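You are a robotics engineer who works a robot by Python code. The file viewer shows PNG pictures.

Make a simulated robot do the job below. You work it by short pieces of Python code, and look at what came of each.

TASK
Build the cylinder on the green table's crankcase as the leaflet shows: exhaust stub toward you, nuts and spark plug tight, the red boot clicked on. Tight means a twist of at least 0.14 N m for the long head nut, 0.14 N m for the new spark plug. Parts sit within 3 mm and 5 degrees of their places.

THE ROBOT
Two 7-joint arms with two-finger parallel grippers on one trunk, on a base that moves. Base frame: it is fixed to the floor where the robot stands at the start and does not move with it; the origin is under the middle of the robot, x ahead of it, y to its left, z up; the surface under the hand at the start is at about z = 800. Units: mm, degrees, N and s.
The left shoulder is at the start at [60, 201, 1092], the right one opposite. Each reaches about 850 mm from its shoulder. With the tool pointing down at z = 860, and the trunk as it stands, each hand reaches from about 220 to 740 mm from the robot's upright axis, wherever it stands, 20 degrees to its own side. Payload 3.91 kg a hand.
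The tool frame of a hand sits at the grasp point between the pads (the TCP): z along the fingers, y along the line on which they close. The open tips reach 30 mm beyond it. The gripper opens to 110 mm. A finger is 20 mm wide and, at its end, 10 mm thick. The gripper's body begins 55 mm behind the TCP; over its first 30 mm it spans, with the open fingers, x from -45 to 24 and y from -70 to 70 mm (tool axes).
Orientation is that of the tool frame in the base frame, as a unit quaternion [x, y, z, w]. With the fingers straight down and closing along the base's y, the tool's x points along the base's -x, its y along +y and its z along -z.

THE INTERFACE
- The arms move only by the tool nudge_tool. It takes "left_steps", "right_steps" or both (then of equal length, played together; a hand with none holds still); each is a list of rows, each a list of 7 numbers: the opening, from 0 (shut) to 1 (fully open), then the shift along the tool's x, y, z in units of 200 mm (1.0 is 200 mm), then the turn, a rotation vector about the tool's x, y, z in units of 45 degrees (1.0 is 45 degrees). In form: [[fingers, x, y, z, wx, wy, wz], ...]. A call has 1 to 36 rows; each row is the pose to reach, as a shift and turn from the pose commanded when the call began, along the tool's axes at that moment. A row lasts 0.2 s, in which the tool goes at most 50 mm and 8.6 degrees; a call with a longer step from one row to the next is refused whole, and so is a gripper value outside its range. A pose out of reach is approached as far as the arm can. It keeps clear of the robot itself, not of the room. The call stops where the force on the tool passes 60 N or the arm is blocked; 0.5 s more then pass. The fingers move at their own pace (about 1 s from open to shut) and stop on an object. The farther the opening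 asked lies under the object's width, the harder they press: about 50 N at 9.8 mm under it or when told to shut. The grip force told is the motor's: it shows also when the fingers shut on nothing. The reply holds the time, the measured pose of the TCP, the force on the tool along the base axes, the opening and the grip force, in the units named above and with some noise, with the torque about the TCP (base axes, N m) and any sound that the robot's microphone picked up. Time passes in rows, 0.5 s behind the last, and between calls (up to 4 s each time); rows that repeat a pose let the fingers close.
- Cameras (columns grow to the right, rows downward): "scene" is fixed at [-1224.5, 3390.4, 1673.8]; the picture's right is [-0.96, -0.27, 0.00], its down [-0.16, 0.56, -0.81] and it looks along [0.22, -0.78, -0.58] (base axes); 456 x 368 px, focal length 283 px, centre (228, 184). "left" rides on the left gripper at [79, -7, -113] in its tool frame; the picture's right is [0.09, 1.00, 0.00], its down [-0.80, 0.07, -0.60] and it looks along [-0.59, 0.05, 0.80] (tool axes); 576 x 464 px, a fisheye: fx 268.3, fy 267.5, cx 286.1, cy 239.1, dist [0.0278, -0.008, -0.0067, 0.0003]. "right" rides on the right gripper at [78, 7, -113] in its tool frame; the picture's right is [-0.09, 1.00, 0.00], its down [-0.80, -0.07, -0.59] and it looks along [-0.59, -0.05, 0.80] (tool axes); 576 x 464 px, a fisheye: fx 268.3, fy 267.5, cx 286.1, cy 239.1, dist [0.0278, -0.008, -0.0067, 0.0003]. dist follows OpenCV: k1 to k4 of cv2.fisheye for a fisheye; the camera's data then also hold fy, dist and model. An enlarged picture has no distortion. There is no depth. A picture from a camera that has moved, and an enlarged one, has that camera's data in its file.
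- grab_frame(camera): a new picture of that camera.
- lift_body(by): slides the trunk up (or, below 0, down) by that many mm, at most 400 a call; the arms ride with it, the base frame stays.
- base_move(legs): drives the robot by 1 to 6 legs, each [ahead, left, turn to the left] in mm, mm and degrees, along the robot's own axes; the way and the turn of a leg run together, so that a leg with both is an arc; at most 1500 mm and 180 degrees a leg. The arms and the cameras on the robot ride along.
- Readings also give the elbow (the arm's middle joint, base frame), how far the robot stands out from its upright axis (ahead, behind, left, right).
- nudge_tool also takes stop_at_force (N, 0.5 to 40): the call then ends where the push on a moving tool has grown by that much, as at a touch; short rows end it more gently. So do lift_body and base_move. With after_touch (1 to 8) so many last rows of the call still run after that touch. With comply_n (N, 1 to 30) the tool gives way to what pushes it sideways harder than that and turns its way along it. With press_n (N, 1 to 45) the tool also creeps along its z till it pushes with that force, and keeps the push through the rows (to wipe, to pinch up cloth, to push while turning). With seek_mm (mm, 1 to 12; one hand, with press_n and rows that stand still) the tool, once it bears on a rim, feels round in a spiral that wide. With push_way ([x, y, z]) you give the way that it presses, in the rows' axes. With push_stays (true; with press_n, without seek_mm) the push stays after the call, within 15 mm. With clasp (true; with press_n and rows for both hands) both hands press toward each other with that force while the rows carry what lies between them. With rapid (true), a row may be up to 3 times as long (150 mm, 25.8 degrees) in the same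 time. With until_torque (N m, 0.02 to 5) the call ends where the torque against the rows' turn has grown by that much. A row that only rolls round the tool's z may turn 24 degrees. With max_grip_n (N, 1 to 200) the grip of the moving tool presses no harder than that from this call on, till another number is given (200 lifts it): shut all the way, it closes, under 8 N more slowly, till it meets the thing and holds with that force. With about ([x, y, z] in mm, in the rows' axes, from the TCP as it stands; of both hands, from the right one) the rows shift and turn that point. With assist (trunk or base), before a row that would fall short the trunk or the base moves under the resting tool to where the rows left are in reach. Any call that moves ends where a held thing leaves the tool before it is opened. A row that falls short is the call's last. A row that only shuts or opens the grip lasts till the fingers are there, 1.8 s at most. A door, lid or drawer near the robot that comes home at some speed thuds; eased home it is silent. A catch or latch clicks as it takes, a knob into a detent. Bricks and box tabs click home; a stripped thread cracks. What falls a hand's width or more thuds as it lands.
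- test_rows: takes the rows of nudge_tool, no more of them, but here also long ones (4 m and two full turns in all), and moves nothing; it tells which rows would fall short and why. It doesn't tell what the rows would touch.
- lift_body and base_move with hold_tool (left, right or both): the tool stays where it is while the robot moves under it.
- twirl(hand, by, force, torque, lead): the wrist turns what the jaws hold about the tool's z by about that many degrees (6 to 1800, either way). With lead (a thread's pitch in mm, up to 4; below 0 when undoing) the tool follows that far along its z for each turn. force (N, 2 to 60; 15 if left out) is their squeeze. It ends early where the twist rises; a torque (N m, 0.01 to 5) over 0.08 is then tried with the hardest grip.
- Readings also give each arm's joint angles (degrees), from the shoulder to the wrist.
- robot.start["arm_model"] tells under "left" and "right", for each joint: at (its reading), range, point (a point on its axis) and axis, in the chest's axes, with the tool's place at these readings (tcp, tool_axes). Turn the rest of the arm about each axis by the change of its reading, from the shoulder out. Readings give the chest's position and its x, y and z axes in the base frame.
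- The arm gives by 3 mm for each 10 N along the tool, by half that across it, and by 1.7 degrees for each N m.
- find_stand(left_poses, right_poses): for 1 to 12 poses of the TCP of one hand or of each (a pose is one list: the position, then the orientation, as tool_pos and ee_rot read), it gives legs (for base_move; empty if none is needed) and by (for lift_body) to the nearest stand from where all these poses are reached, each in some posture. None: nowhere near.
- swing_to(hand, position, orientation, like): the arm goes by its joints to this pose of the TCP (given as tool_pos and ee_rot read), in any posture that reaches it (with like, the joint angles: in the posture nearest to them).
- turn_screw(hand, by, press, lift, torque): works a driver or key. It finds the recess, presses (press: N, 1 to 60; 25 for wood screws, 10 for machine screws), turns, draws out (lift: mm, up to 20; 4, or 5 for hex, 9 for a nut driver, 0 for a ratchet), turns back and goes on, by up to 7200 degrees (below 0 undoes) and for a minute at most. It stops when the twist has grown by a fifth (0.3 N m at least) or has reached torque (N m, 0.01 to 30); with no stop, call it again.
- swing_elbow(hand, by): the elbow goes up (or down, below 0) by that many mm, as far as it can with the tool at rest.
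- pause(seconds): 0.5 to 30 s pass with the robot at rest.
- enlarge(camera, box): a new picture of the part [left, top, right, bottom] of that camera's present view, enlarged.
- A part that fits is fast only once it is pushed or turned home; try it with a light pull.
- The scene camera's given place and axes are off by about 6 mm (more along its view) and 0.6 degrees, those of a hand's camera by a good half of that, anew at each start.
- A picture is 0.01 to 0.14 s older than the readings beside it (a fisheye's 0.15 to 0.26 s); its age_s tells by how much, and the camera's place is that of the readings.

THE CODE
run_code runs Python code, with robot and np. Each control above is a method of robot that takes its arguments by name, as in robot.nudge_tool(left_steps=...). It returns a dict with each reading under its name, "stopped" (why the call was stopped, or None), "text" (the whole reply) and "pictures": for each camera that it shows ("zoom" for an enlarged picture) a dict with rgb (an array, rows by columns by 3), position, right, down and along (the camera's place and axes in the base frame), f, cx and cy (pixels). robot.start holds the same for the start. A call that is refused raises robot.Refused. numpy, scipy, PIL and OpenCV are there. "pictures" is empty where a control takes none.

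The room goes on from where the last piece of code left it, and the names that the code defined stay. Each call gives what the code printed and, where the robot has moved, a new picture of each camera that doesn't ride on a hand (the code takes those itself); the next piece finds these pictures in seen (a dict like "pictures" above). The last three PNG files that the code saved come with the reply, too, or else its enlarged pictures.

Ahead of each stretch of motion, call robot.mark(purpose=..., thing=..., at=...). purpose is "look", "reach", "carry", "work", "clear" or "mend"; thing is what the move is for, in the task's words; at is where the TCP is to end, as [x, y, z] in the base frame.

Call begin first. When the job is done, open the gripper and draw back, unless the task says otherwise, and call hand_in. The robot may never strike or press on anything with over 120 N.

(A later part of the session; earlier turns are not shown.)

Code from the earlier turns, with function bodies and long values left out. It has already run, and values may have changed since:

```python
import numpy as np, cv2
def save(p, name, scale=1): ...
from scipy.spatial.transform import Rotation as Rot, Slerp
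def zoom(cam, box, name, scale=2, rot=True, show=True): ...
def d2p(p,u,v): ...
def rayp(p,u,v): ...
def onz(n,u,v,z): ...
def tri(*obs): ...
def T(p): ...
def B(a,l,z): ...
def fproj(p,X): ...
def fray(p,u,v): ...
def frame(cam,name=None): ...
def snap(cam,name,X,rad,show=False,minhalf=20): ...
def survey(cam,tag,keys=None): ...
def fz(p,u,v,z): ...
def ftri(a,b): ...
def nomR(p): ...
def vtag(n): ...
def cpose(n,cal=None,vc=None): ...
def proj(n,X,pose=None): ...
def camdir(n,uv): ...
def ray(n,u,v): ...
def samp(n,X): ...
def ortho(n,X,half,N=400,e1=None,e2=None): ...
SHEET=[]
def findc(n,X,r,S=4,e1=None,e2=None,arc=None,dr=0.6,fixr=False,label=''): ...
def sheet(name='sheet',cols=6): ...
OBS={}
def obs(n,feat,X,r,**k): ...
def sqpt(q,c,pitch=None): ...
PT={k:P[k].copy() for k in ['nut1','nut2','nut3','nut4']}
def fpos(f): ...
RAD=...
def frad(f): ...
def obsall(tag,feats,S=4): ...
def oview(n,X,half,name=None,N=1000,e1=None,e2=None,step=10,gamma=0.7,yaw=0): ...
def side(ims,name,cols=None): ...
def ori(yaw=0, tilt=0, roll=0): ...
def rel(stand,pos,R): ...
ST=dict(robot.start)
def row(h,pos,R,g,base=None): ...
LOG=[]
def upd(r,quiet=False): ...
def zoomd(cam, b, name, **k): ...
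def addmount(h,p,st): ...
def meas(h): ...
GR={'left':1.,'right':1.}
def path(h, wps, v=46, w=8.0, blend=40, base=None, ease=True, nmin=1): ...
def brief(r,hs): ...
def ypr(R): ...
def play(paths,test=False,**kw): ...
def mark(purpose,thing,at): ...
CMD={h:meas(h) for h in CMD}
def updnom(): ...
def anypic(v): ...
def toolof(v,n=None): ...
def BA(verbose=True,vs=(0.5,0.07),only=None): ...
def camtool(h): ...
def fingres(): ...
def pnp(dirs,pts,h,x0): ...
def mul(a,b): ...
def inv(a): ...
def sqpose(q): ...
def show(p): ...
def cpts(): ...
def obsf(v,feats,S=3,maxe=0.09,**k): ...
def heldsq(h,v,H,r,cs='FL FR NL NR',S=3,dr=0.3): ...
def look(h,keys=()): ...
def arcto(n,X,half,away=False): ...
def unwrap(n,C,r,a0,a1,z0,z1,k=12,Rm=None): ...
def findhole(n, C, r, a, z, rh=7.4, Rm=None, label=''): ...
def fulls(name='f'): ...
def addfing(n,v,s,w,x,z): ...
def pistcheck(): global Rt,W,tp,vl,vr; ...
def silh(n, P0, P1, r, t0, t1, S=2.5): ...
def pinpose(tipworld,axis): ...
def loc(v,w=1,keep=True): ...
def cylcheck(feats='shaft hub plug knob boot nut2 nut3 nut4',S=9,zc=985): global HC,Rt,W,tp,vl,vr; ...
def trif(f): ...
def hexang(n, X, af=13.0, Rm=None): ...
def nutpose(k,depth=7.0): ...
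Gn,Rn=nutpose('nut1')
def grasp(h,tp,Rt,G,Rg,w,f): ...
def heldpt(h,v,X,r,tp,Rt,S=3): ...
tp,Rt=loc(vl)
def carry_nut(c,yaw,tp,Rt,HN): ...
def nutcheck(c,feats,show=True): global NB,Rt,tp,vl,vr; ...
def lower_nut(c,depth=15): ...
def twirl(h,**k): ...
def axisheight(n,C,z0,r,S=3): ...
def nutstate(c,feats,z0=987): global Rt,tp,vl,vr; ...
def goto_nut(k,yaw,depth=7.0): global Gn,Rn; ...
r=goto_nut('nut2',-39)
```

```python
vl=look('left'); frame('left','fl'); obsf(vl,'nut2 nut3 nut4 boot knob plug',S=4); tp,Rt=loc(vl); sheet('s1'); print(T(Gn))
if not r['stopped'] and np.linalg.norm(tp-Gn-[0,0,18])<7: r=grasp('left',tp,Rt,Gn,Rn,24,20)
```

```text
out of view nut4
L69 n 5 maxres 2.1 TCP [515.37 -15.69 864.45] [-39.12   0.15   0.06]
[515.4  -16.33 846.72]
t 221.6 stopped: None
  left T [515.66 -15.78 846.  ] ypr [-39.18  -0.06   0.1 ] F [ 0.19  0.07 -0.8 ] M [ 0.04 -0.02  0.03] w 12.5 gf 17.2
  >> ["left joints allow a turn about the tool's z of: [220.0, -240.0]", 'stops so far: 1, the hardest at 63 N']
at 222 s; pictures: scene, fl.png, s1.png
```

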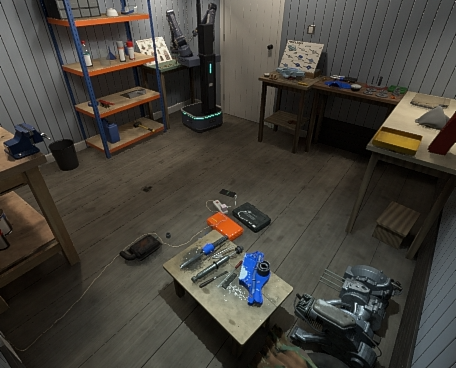

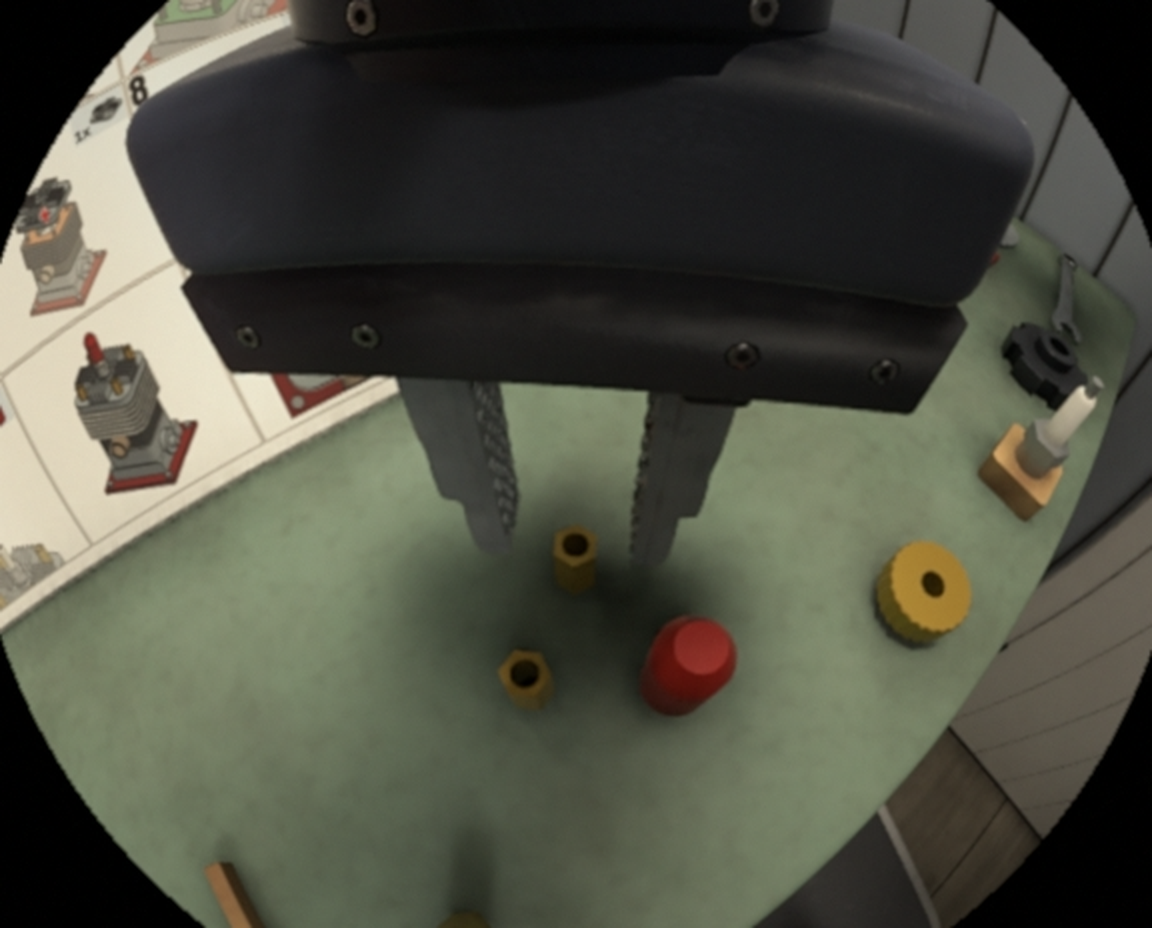

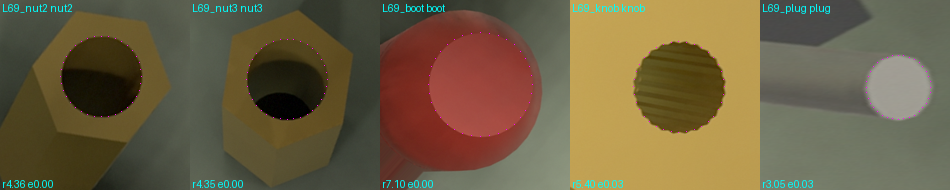

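```python
def reach_ok(h,p):
    t=robot.test_rows(**{h+'_steps':[row(h,*q) for q in p]})['text']; print(len(p),t); return t.startswith('every row')
def carry_nut(c,yaw,tp,Rt,HN):
    CMD['left']=(tp,Rot.concatenate([Rt,CMD['left'][1]]).mean()); y0=ypr(Rt)[0]
    Rg=ori(yaw); tg=fpos('stud.'+c)+[0,0,6]-Rg.apply(HN+[0,0,24])
    pth=path('left',[(tp+[0,0,90],None,None),(B(575,-75,1058),ori(yaw*.6+y0*.4),None),(tg+[0,0,24],Rg,None)],v=40,blend=45)
    pth+=path('left',[(tg,Rg,None)],v=11,base=pth[-1][:2])
    if reach_ok('left',pth): mark('carry','long head nut',tg-[0,0,15]); return play({'left':pth})
vl=look('left'); obsf(vl,'nut3 boot knob plug',S=4); tp,Rt=loc(vl)
HN=heldpt('left',vl,PT['nut2'],4.28,tp,Rt); sheet('s1')
if abs(HN[0])<1.3 and abs(HN[1])<.3: r=carry_nut('FR',70,tp,Rt,HN); print(r['left_joint angles'])
```

```text
L70 n 4 maxres 2.1 TCP [515.27 -16.03 846.55] [-39.15   0.06  -0.04]
in hand [-0.06  0.01 22.22] r 4.32 e 0.00 at [515.33 -16.08 824.32]
23 every row is in reach
t 226.5 stopped: None
  left T [ 721.26 -202.45 1029.6 ] ypr [69.8   0.05  0.1 ] F [-0.71  0.15  0.2 ] M [-0.01 -0.    0.01] w 12.5 gf 17.2
  >> ["left joints allow a turn about the tool's z of: [290.0, -70.0]", 'stops so far: 1, the hardest at 63 N']
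[-33.0, 70.4, -25.3, 33.6, 5.3, 85.8, 104.3]
at 227 s; pictures: scene, L70_held.png, s1.png
```

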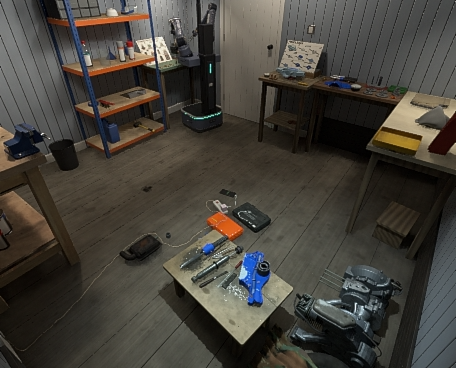

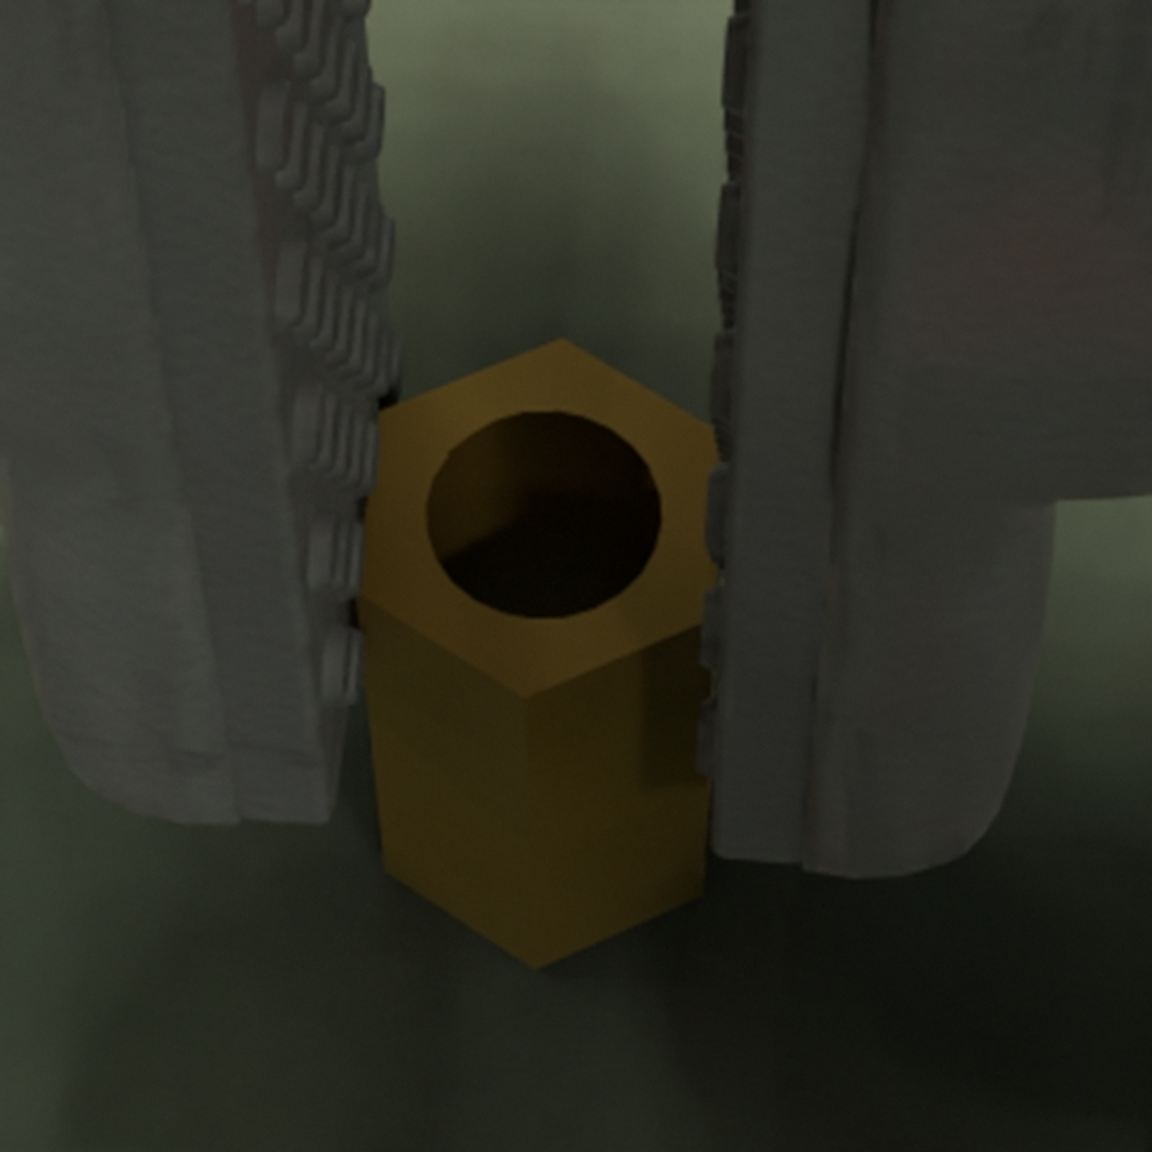

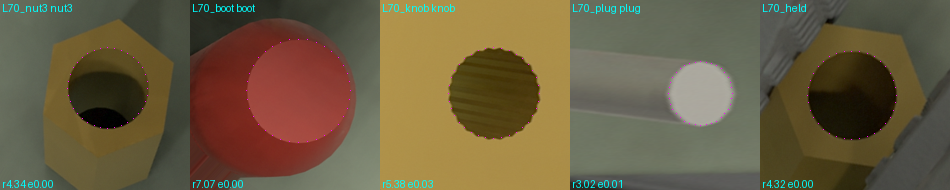

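```python
nutcheck('FR','stud.NR shaft hub plug knob boot')
```

```text
out of view shaft
L71 n 5 maxres 2.4 TCP [ 720.24 -202.12 1030.46] [69.98  0.01 -0.01]
in hand [-0.11  0.01 22.22] 4.316658005374651
nut bottom - stud [-0.67 -0.48  7.45]
at 227 s; pictures: f.png, s1.png, o1.png
```

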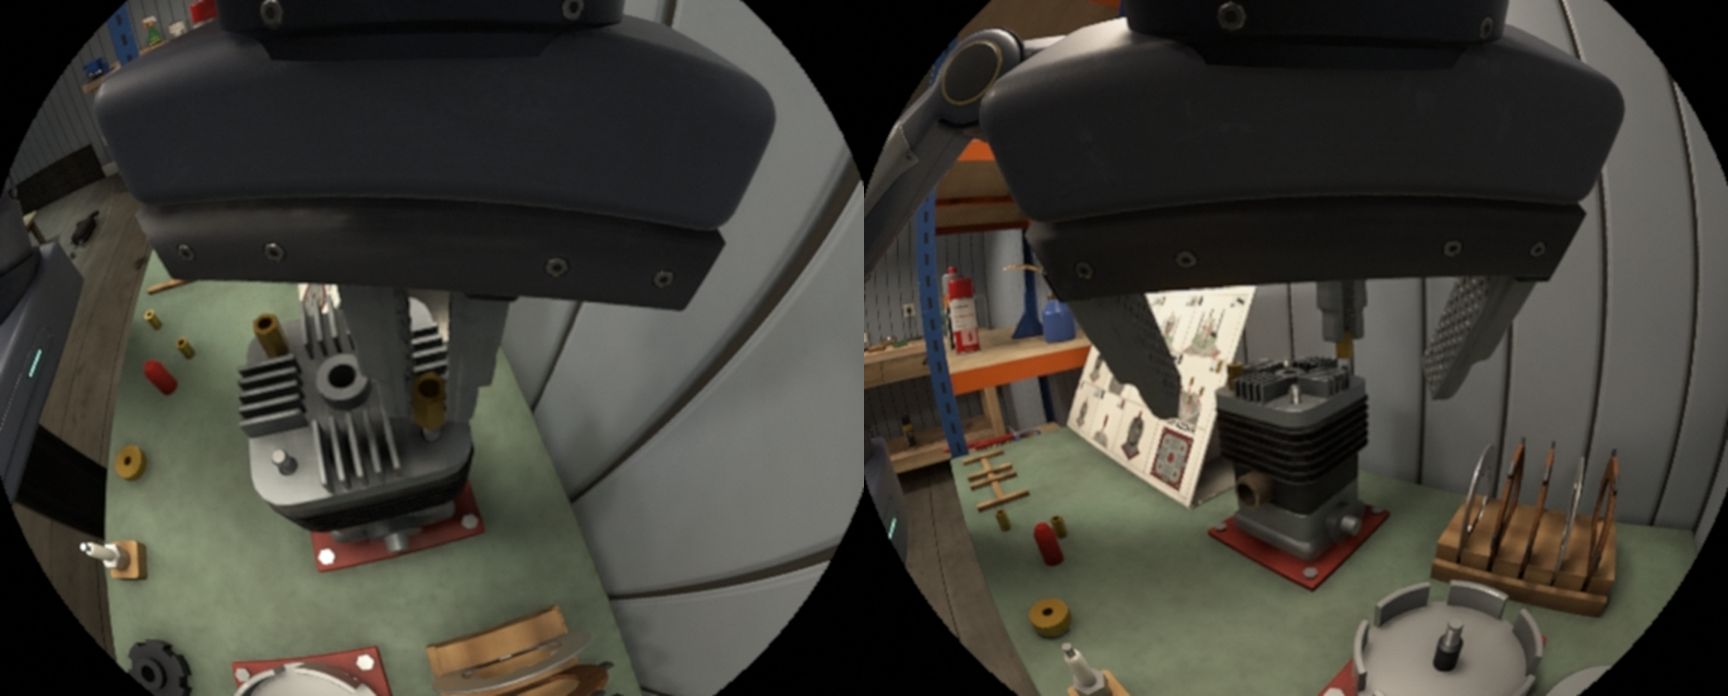

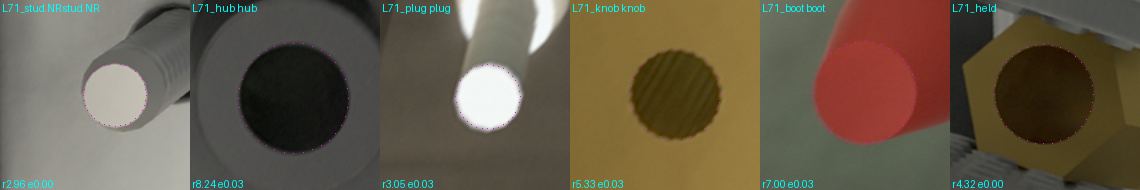

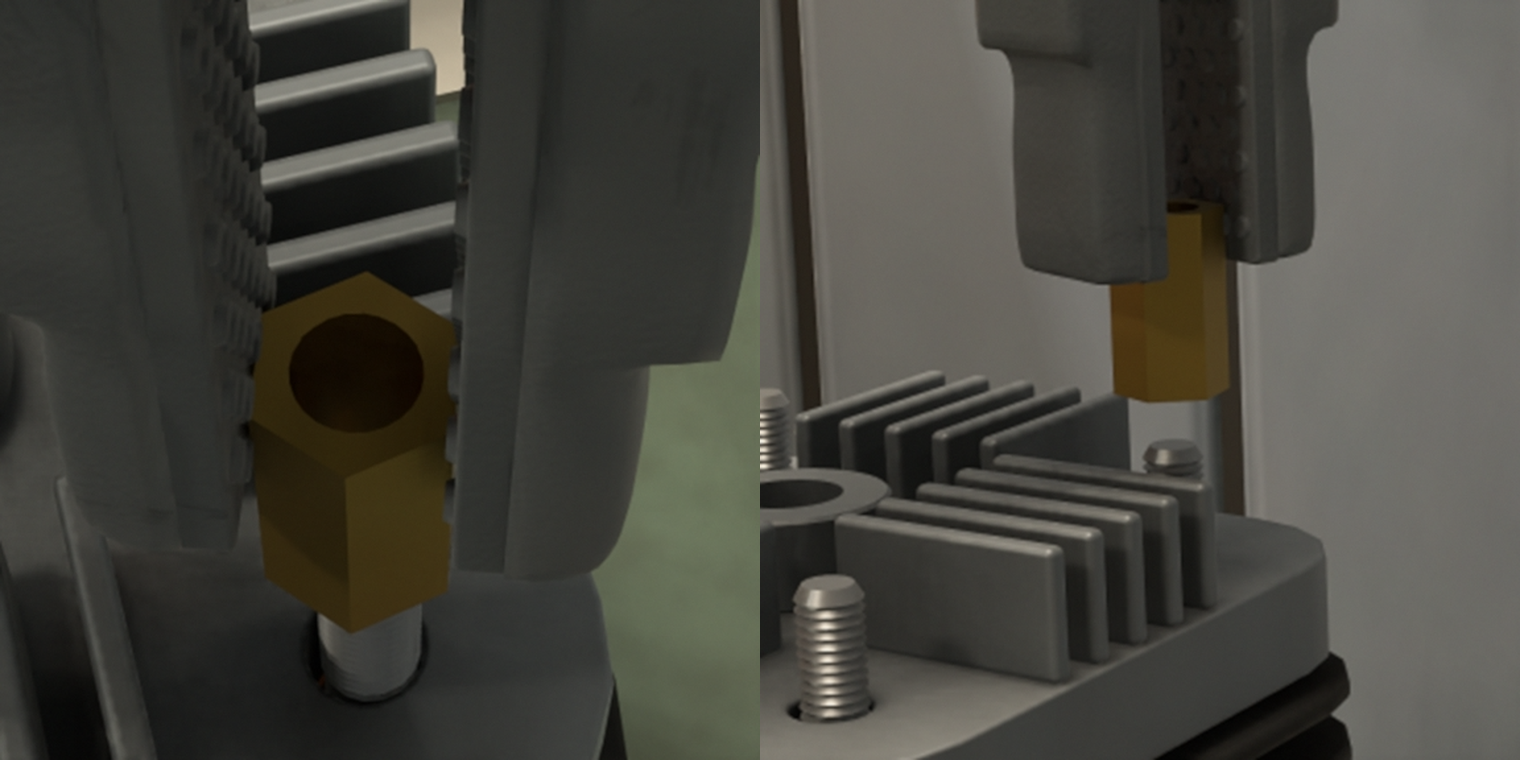

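```python
PT['nNL']=fpos('stud.NL')*[1,1,0]+[0,0,986.3]; RAD['nNL']=4.29
obsf(vl,'boss2 nNL'); SHEET.clear()
r=lower_nut('FR')
```

```text
t 228.9 stopped: stopped in row 9 (left hand): the force on the tool changed by as much as was asked; the commanded pose now lies on the row's line, as far along as the tool got
  left T [ 720.83 -202.19 1013.3 ] ypr [69.9  -0.12  0.3 ] F [-2.03  1.01 -0.2 ] M [0.04 0.05 0.03] w 12.5 gf 17.1
  >> ["left joints allow a turn about the tool's z of: [290.0, -70.0]", 'stops so far: 1, the hardest at 63 N', "stopped in row 9 (left hand): the force on the tool changed by as much as was asked; the commanded pose now lies on the row's line, as far along as the tool got"]
at 229 s; pictures: scene, 863_zoom.png, 864_zoom.png
```

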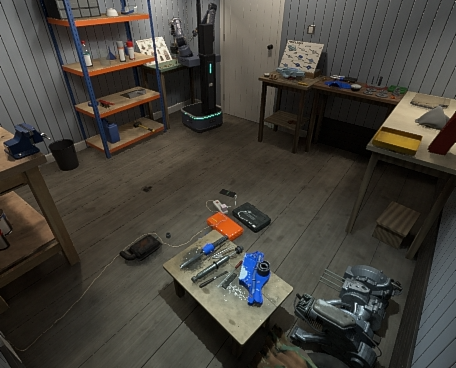

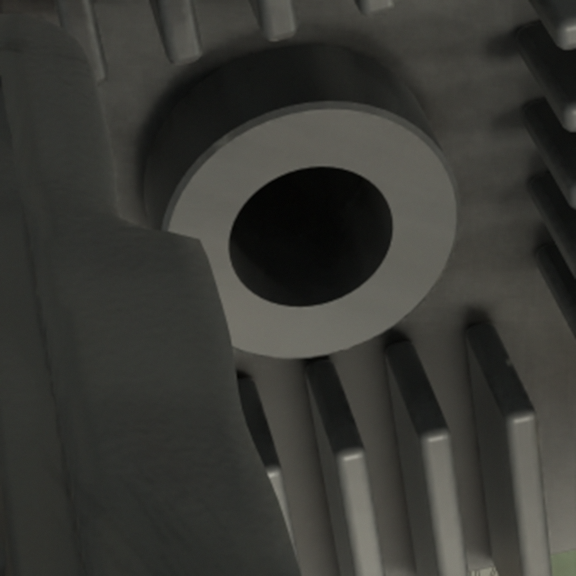

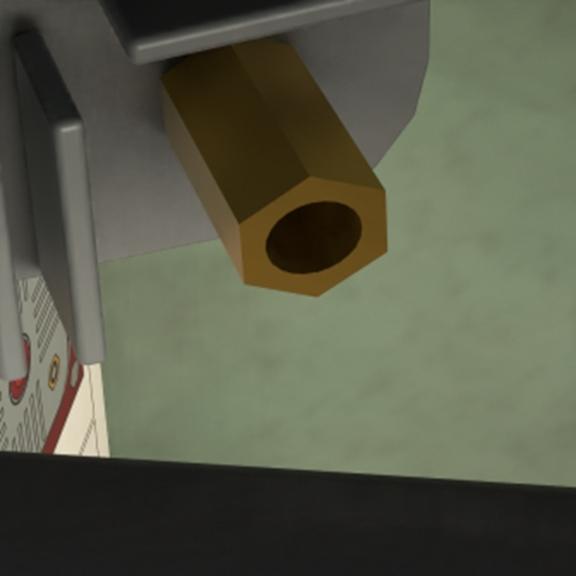

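```python
nutcheck('FR','stud.NR hub plug knob boot',show=False)
```

```text
L73 n 5 maxres 2.6 TCP [ 721.01 -201.59 1013.41] [70.    0.02  0.15]
in hand [-0.02 -0.01 22.22] 4.299152999700211
nut bottom - stud [-0.04  0.01 -9.6 ]
at 229 s; pictures: s1.png, o1.png
```

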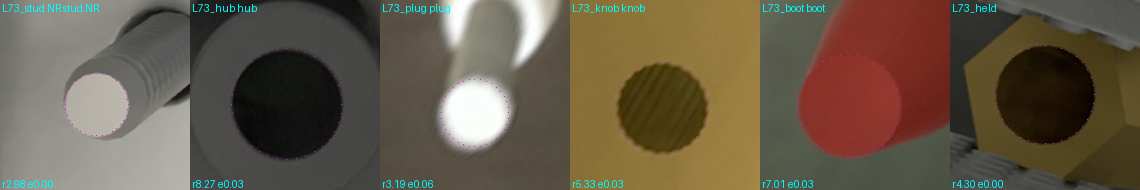

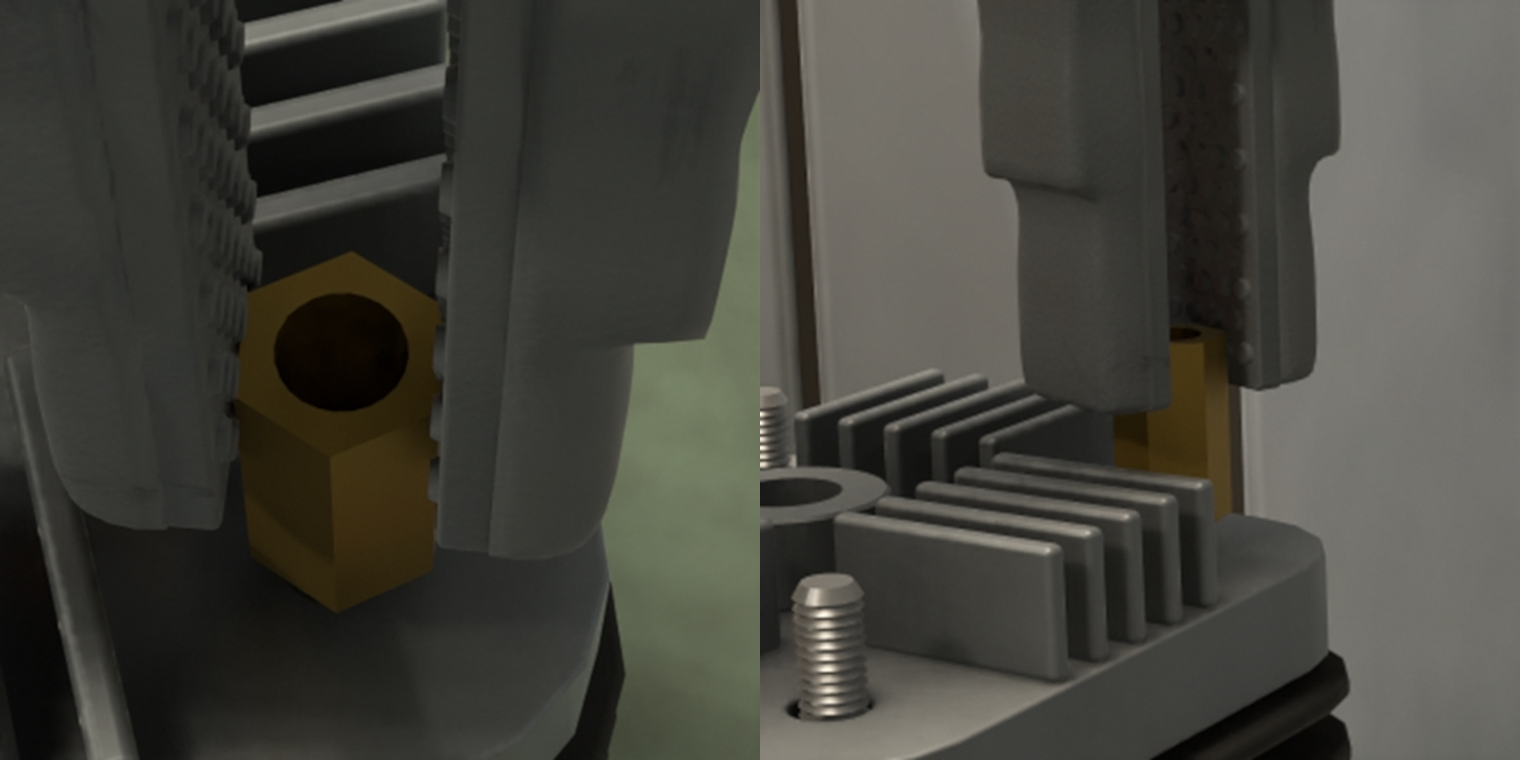

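```python
OBS.pop((vl,'plug'),None)
ANG=[22,45.5,69,92.5,116,139.5,162,180]
def strokes(h,n,dz,wopen=21.5,**kw):
    rows=[]; go=wopen/110
    for i in range(n):
        z0=i*dz
        rows+=[[0,0,0,(z0+0.6*a/180)/200,0,0,a/45] for a in ANG]+[[go,0,0,(z0+0.6)/200,0,0,4.0]]
        rows+=[[go,0,0,(z0+0.6+(dz-0.6)*a/180)/200,0,0,(180-a)/45] for a in ANG]+[[0,0,0,(z0+dz)/200,0,0,0]]
    r=upd(robot.nudge_tool(**{h+'_steps':rows},**kw),True); GR[h]=0.; CMD[h]=meas(h); brief(r,[h]); return r
mark('work','long head nut',tp-[0,0,3.3])
r=strokes('left',2,0.42,max_grip_n=18)
```

```text
t 239.1 stopped: None
  left T [ 720.38 -201.62 1013.  ] ypr [69.9  -0.02  0.51] F [-4.89  0.61  0.4 ] M [ 0.04  0.03 -0.01] w 12.6 gf 15.8
  >> ["left joints allow a turn about the tool's z of: [290.0, -70.0]", 'stops so far: 1, the hardest at 63 N']
at 239 s; pictures: scene
```

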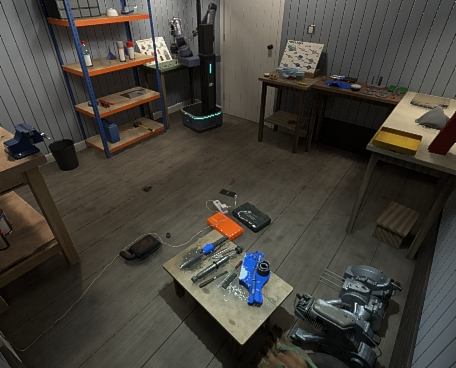

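```python
nutstate('FR','stud.NR boss2 hub knob boot nNL',990)
```

```text
L75 n 6 maxres 6.2 TCP [ 720.96 -201.5  1012.48] [69.89  0.12 -0.02]
nut top 990.07 (seated 986.2) off 0.06 r 4.30 e 0.00; tips z 983.08 tip axis - stud [0.03 0.08] hex (np.float64(39.5), np.float64(13.1)) fingers 39.89444736902453
at 239 s; pictures: s1.png, o1.png
```

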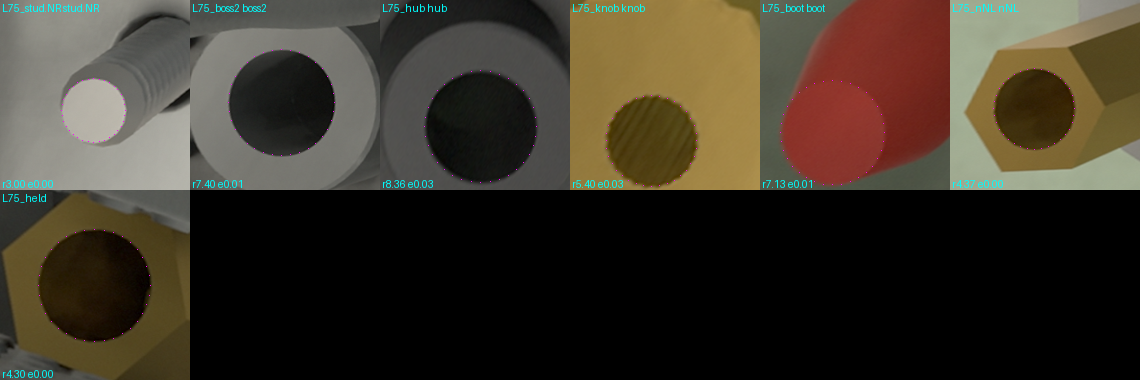

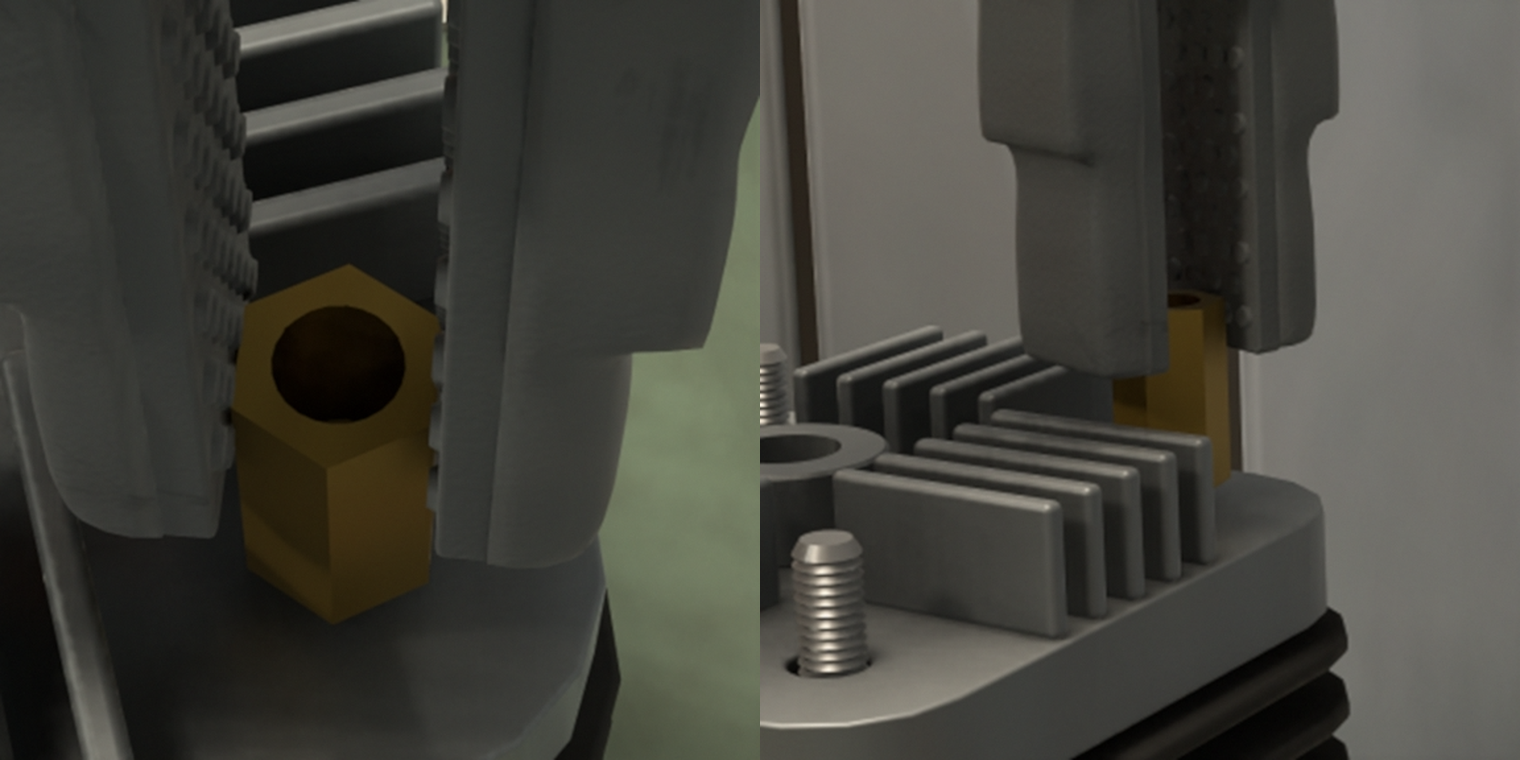

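```python
def forget(v):
    for k in [k for k in OBS if k[0]==v]: del OBS[k]
forget(vl)
def strokes(h,n,dz,shift=(0,0,0),wopen=21.5,**kw):
    rows=[]; go=wopen/110; x,y,_=[float(u) for u in meas(h)[1].inv().apply(np.array(shift,float))/200]
    for i in range(n):
        z0=i*dz
        rows+=[[0,x,y,(z0+0.6*a/180)/200,0,0,a/45] for a in ANG]+[[go,x,y,(z0+0.6)/200,0,0,4.0]]
        rows+=[[go,x,y,(z0+0.6+(dz-0.6)*a/180)/200,0,0,(180-a)/45] for a in ANG]+[[0,x,y,(z0+dz)/200,0,0,0]]
    r=upd(robot.nudge_tool(**{h+'_steps':rows},**kw),True); GR[h]=0.; CMD[h]=meas(h); brief(r,[h]); return r
def relief(h):
    F=np.array(ST[h+'_force'])*[1,1,0]; return F*0.1 if np.linalg.norm(F)>2.5 else F*0
for n,f in ((2,18),(2,18),(1,18)):
    r=strokes('left',n,0.42,relief('left'),max_grip_n=f)
    if r['stopped'] or np.linalg.norm(r['left_force'])>12 or abs(r['left_grip_width']-12.5)>.8: break
```

```text
t 249.4 stopped: None
  left T [ 720.05 -201.86 1012.3 ] ypr [70.16 -0.05 -0.1 ] F [-0.96 -0.82  0.8 ] M [-0.05  0.04  0.04] w 12.6 gf 15.7
  >> ["left joints allow a turn about the tool's z of: [290.0, -70.0]", 'stops so far: 1, the hardest at 63 N']
t 260.0 stopped: None
  left T [ 720.4 -201.4 1012. ] ypr [70.16 -0.07  0.41] F [-3.1  -0.07  1.8 ] M [-0.06  0.02  0.  ] w 12.6 gf 16.4
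  >> ["left joints allow a turn about the tool's z of: [290.0, -70.0]", 'stops so far: 1, the hardest at 63 N']
t 265.5 stopped: None
  left T [ 721.68 -201.1  1010.1 ] ypr [69.8   0.08  0.47] F [-1.21  1.13 -0.7 ] M [ 0.02 -0.03  0.01] w 12.6 gf 16.8
  >> ["left joints allow a turn about the tool's z of: [290.0, -70.0]", 'stops so far: 1, the hardest at 63 N']
at 265 s; pictures: scene
```

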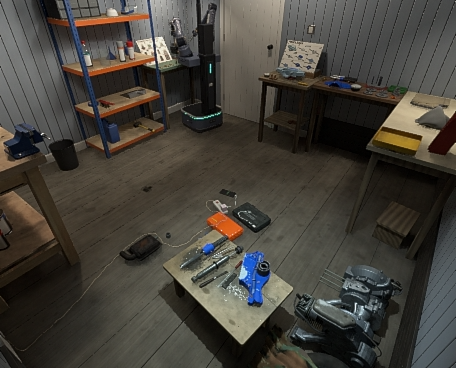

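```python
nutstate('FR','stud.NR boss2 hub knob boot nNL',987); forget(vl)
```

```text
L77 n 6 maxres 4.0 TCP [ 721.08 -201.43 1010.43] [69.97  0.    0.12]
nut top 986.87 (seated 986.2) off 0.00 r 4.30 e 0.00; tips z 981.03 tip axis - stud [0.07 0.12] hex (np.float64(40.0), np.float64(13.1)) fingers 39.968941131753866
at 265 s; pictures: s1.png, o1.png
```

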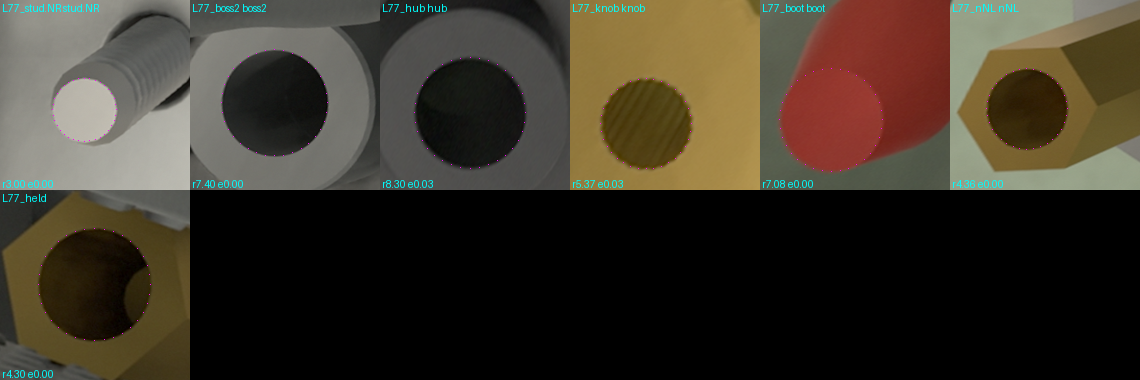

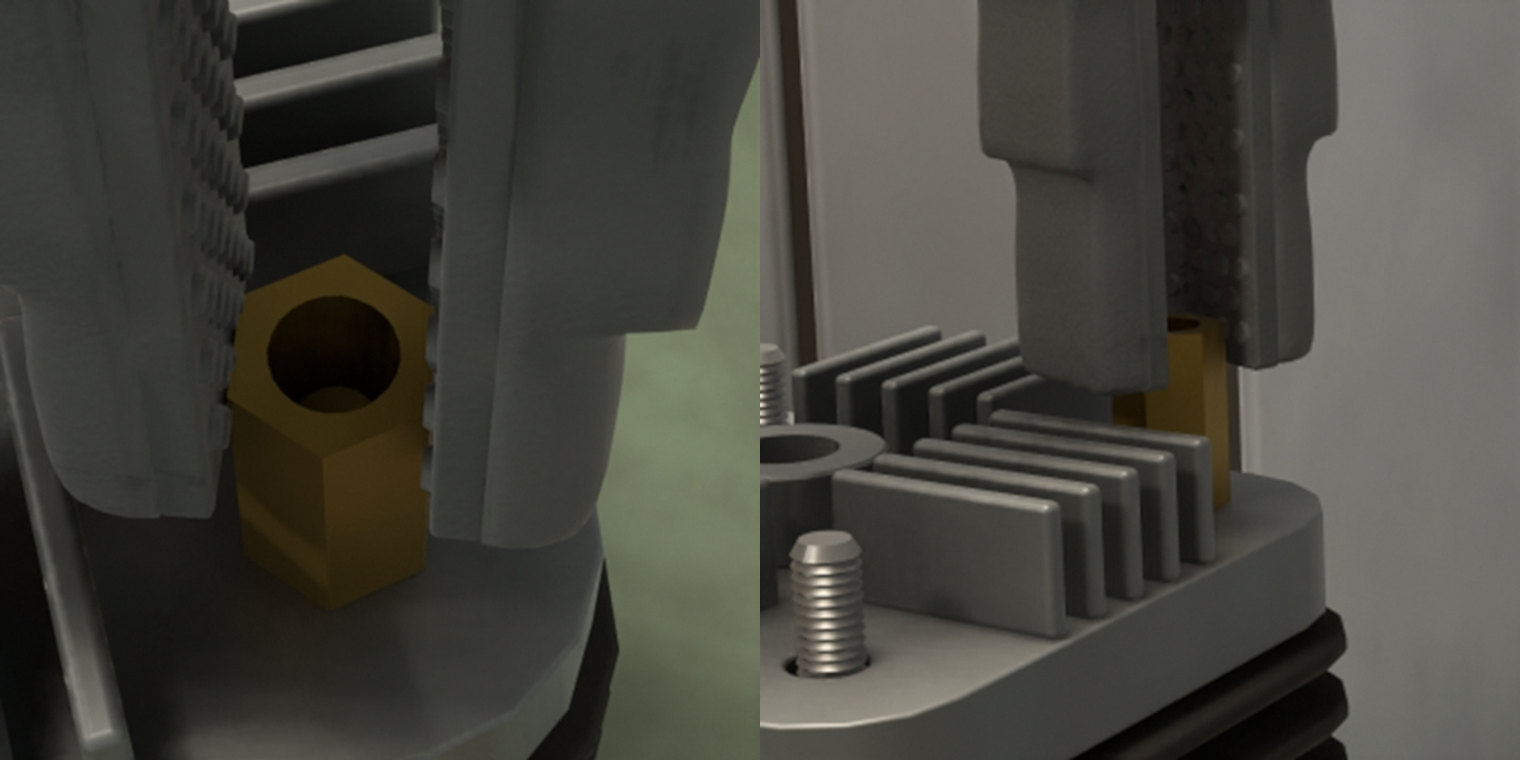

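```python
def laststroke(h,angs=None,tq=0.2,dz=0.55):
    angs=angs or [16,38,60,82,104,124,140,152,160]+list(np.arange(164,212,2.))
    rows=[[0,0,0,dz*min(a,180)/180/200,0,0,float(a)/45] for a in angs]
    y0=ypr(meas(h)[1])[0]
    r=upd(robot.nudge_tool(**{h+'_steps':rows},until_torque=tq,max_grip_n=200),True); CMD[h]=meas(h); brief(r,[h]); print('turned',(y0-ypr(meas(h)[1])[0])%360); return r
r=laststroke('left')
```

```text
t 271.6 stopped: stopped in row 19 (left hand): the torque grew by the amount asked; the commanded pose is now the measured one
  left T [ 721.09 -201.23 1011.4 ] ypr [-109.33   -0.14   -0.31] F [-2.27  1.35  0.9 ] M [-0.04 -0.01 -0.02] w 12.1 gf 48.7
  >> ["left joints allow a turn about the tool's z of: [110.0, -250.0]", 'stops so far: 1, the hardest at 63 N', 'stopped in row 19 (left hand): the torque grew by the amount asked; the commanded pose is now the measured one']
turned 179.12726558246715
at 272 s; pictures: scene
```

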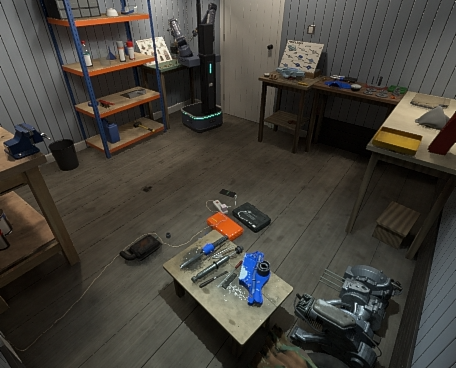

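```python
nutstate('FR','stud.NR stud.FL boss2 nut3 shaft nNL',986.3); forget(vl)
```

```text
dropped shaft 3.96 0.24
L79 n 5 maxres 2.3 TCP [ 721.04 -201.79 1009.97] [-109.32   -0.04   -0.31]
nut top 986.39 (seated 986.2) off 0.00 r 4.31 e 0.00; tips z 980.57 tip axis - stud [-0.04 -0.2 ] hex (np.float64(40.5), np.float64(13.0)) fingers 40.67838038197779
at 272 s; pictures: s1.png, o1.png
```

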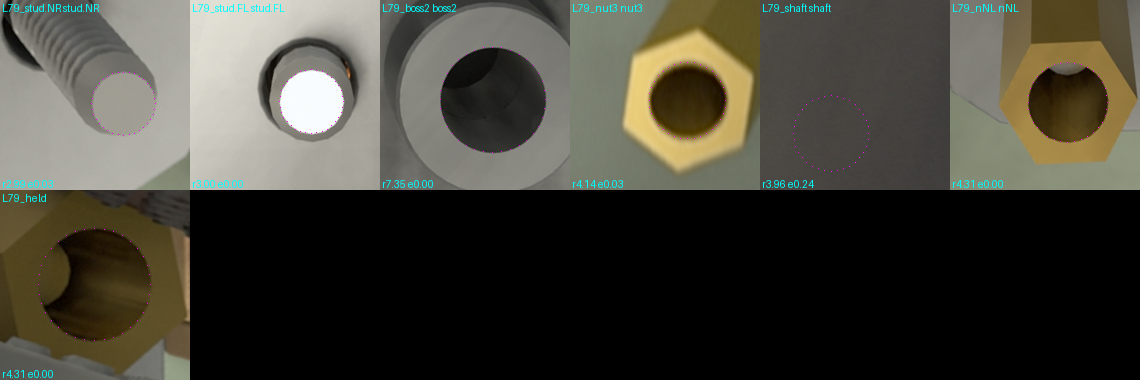

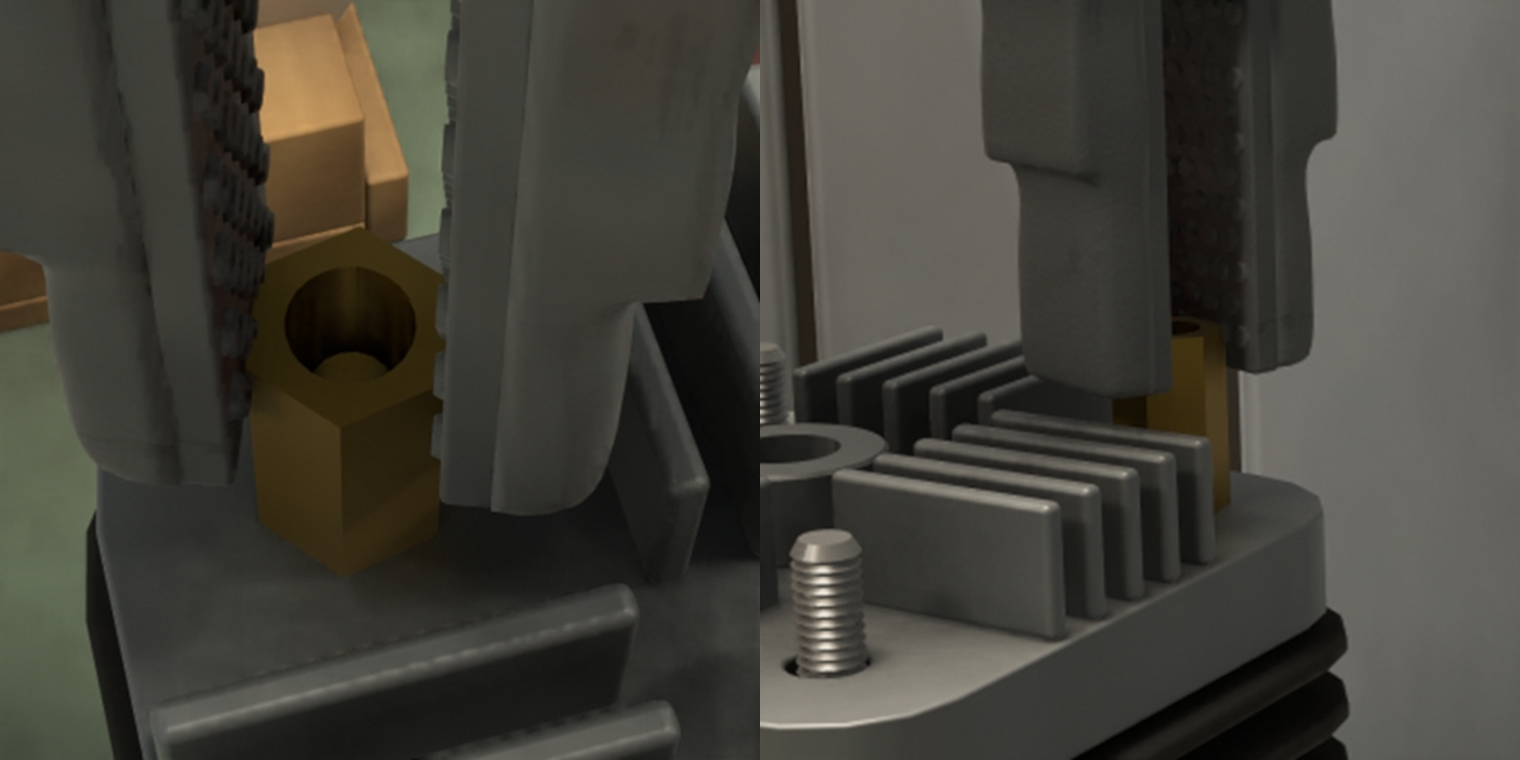

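```python
def lean(h,a):
    r=upd(robot.nudge_tool(**{h+'_steps':[[0,0,0,0,0,0,a/45]]}),True); CMD[h]=meas(h); brief(r,[h]); return r
r=lean('left',1.5)
```

```text
t 272.0 stopped: None
  left T [ 721.13 -201.32 1011.4 ] ypr [-109.95   -0.19   -0.42] F [-2.88  1.53 -0.6 ] M [-0.02  0.01  0.22] w 12.1 gf 48.4
  >> ["left joints allow a turn about the tool's z of: [110.0, -250.0]", 'stops so far: 1, the hardest at 63 N']
at 272 s; pictures: scene
```

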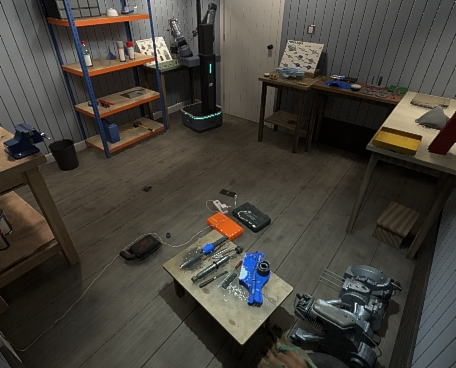

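```python
def goto_nut(k,yaw,depth=7.0):
    global Gn,Rn
    CMD['left']=(tp,Rt); Gn=PT[k]+[0,0,29.4-depth]; Rn=ori(yaw); y0=ypr(Rt)[0]
    mark('reach','long head nut',Gn); g=GR['left']=24/110
    pth=[(tp,Rt,g)]+[(tp+[0,0,d],Rt,g) for d in (4,11)]
    pth+=path('left',[(tp+[0,0,42],None,None),(B(565,-60,1040),ori(y0*.45+yaw*.55),34),(Gn+[0,0,100],Rn,34),(Gn+[0,0,50],None,None)],v=40,blend=30,base=pth[-1][:2]); GR['left']=34/110
    pth+=path('left',[(Gn+[0,0,18],Rn,None)],v=13,base=pth[-1][:2])
    if reach_ok('left',pth): return play({'left':pth})
Rt=Rot.from_euler('z',-1.3,degrees=True)*Rt
r=goto_nut('nut3',51.5)
```

```text
33 every row is in reach
t 279.3 stopped: None
  left T [487.43  17.79 863.7 ] ypr [51.55  0.14  0.08] F [0.17 0.39 0.1 ] M [ 0.01 -0.01  0.  ] w 34.0 gf 0.0
  >> ["left joints allow a turn about the tool's z of: [310.0, -150.0]", 'stops so far: 1, the hardest at 63 N']
at 279 s; pictures: scene
```

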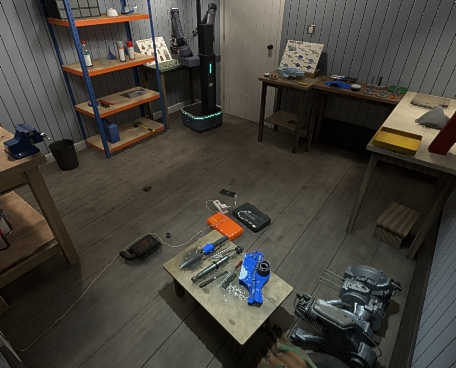

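```python
vl=look('left'); frame('left','fl'); obsf(vl,'nut3 nut4 boot',S=4); tp,Rt=loc(vl); sheet('s1'); print(T(Gn))
if not r['stopped'] and np.linalg.norm(tp-Gn-[0,0,18])<7: r=grasp('left',tp,Rt,Gn,Rn,24,20)
```

```text
L81 n 3 maxres 3.1 TCP [488.6   18.38 866.36] [51.56  0.18  0.19]
[489.1   18.4  846.74]
t 281.7 stopped: None
  left T [489.17  17.74 845.8 ] ypr [51.43 -0.17 -0.19] F [ 0.3 -0.2  0.1] M [ 0.01  0.01 -0.01] w 12.4 gf 17.0
  >> ["left joints allow a turn about the tool's z of: [320.0, -160.0]", 'stops so far: 1, the hardest at 63 N']
at 282 s; pictures: scene, fl.png, s1.png
```

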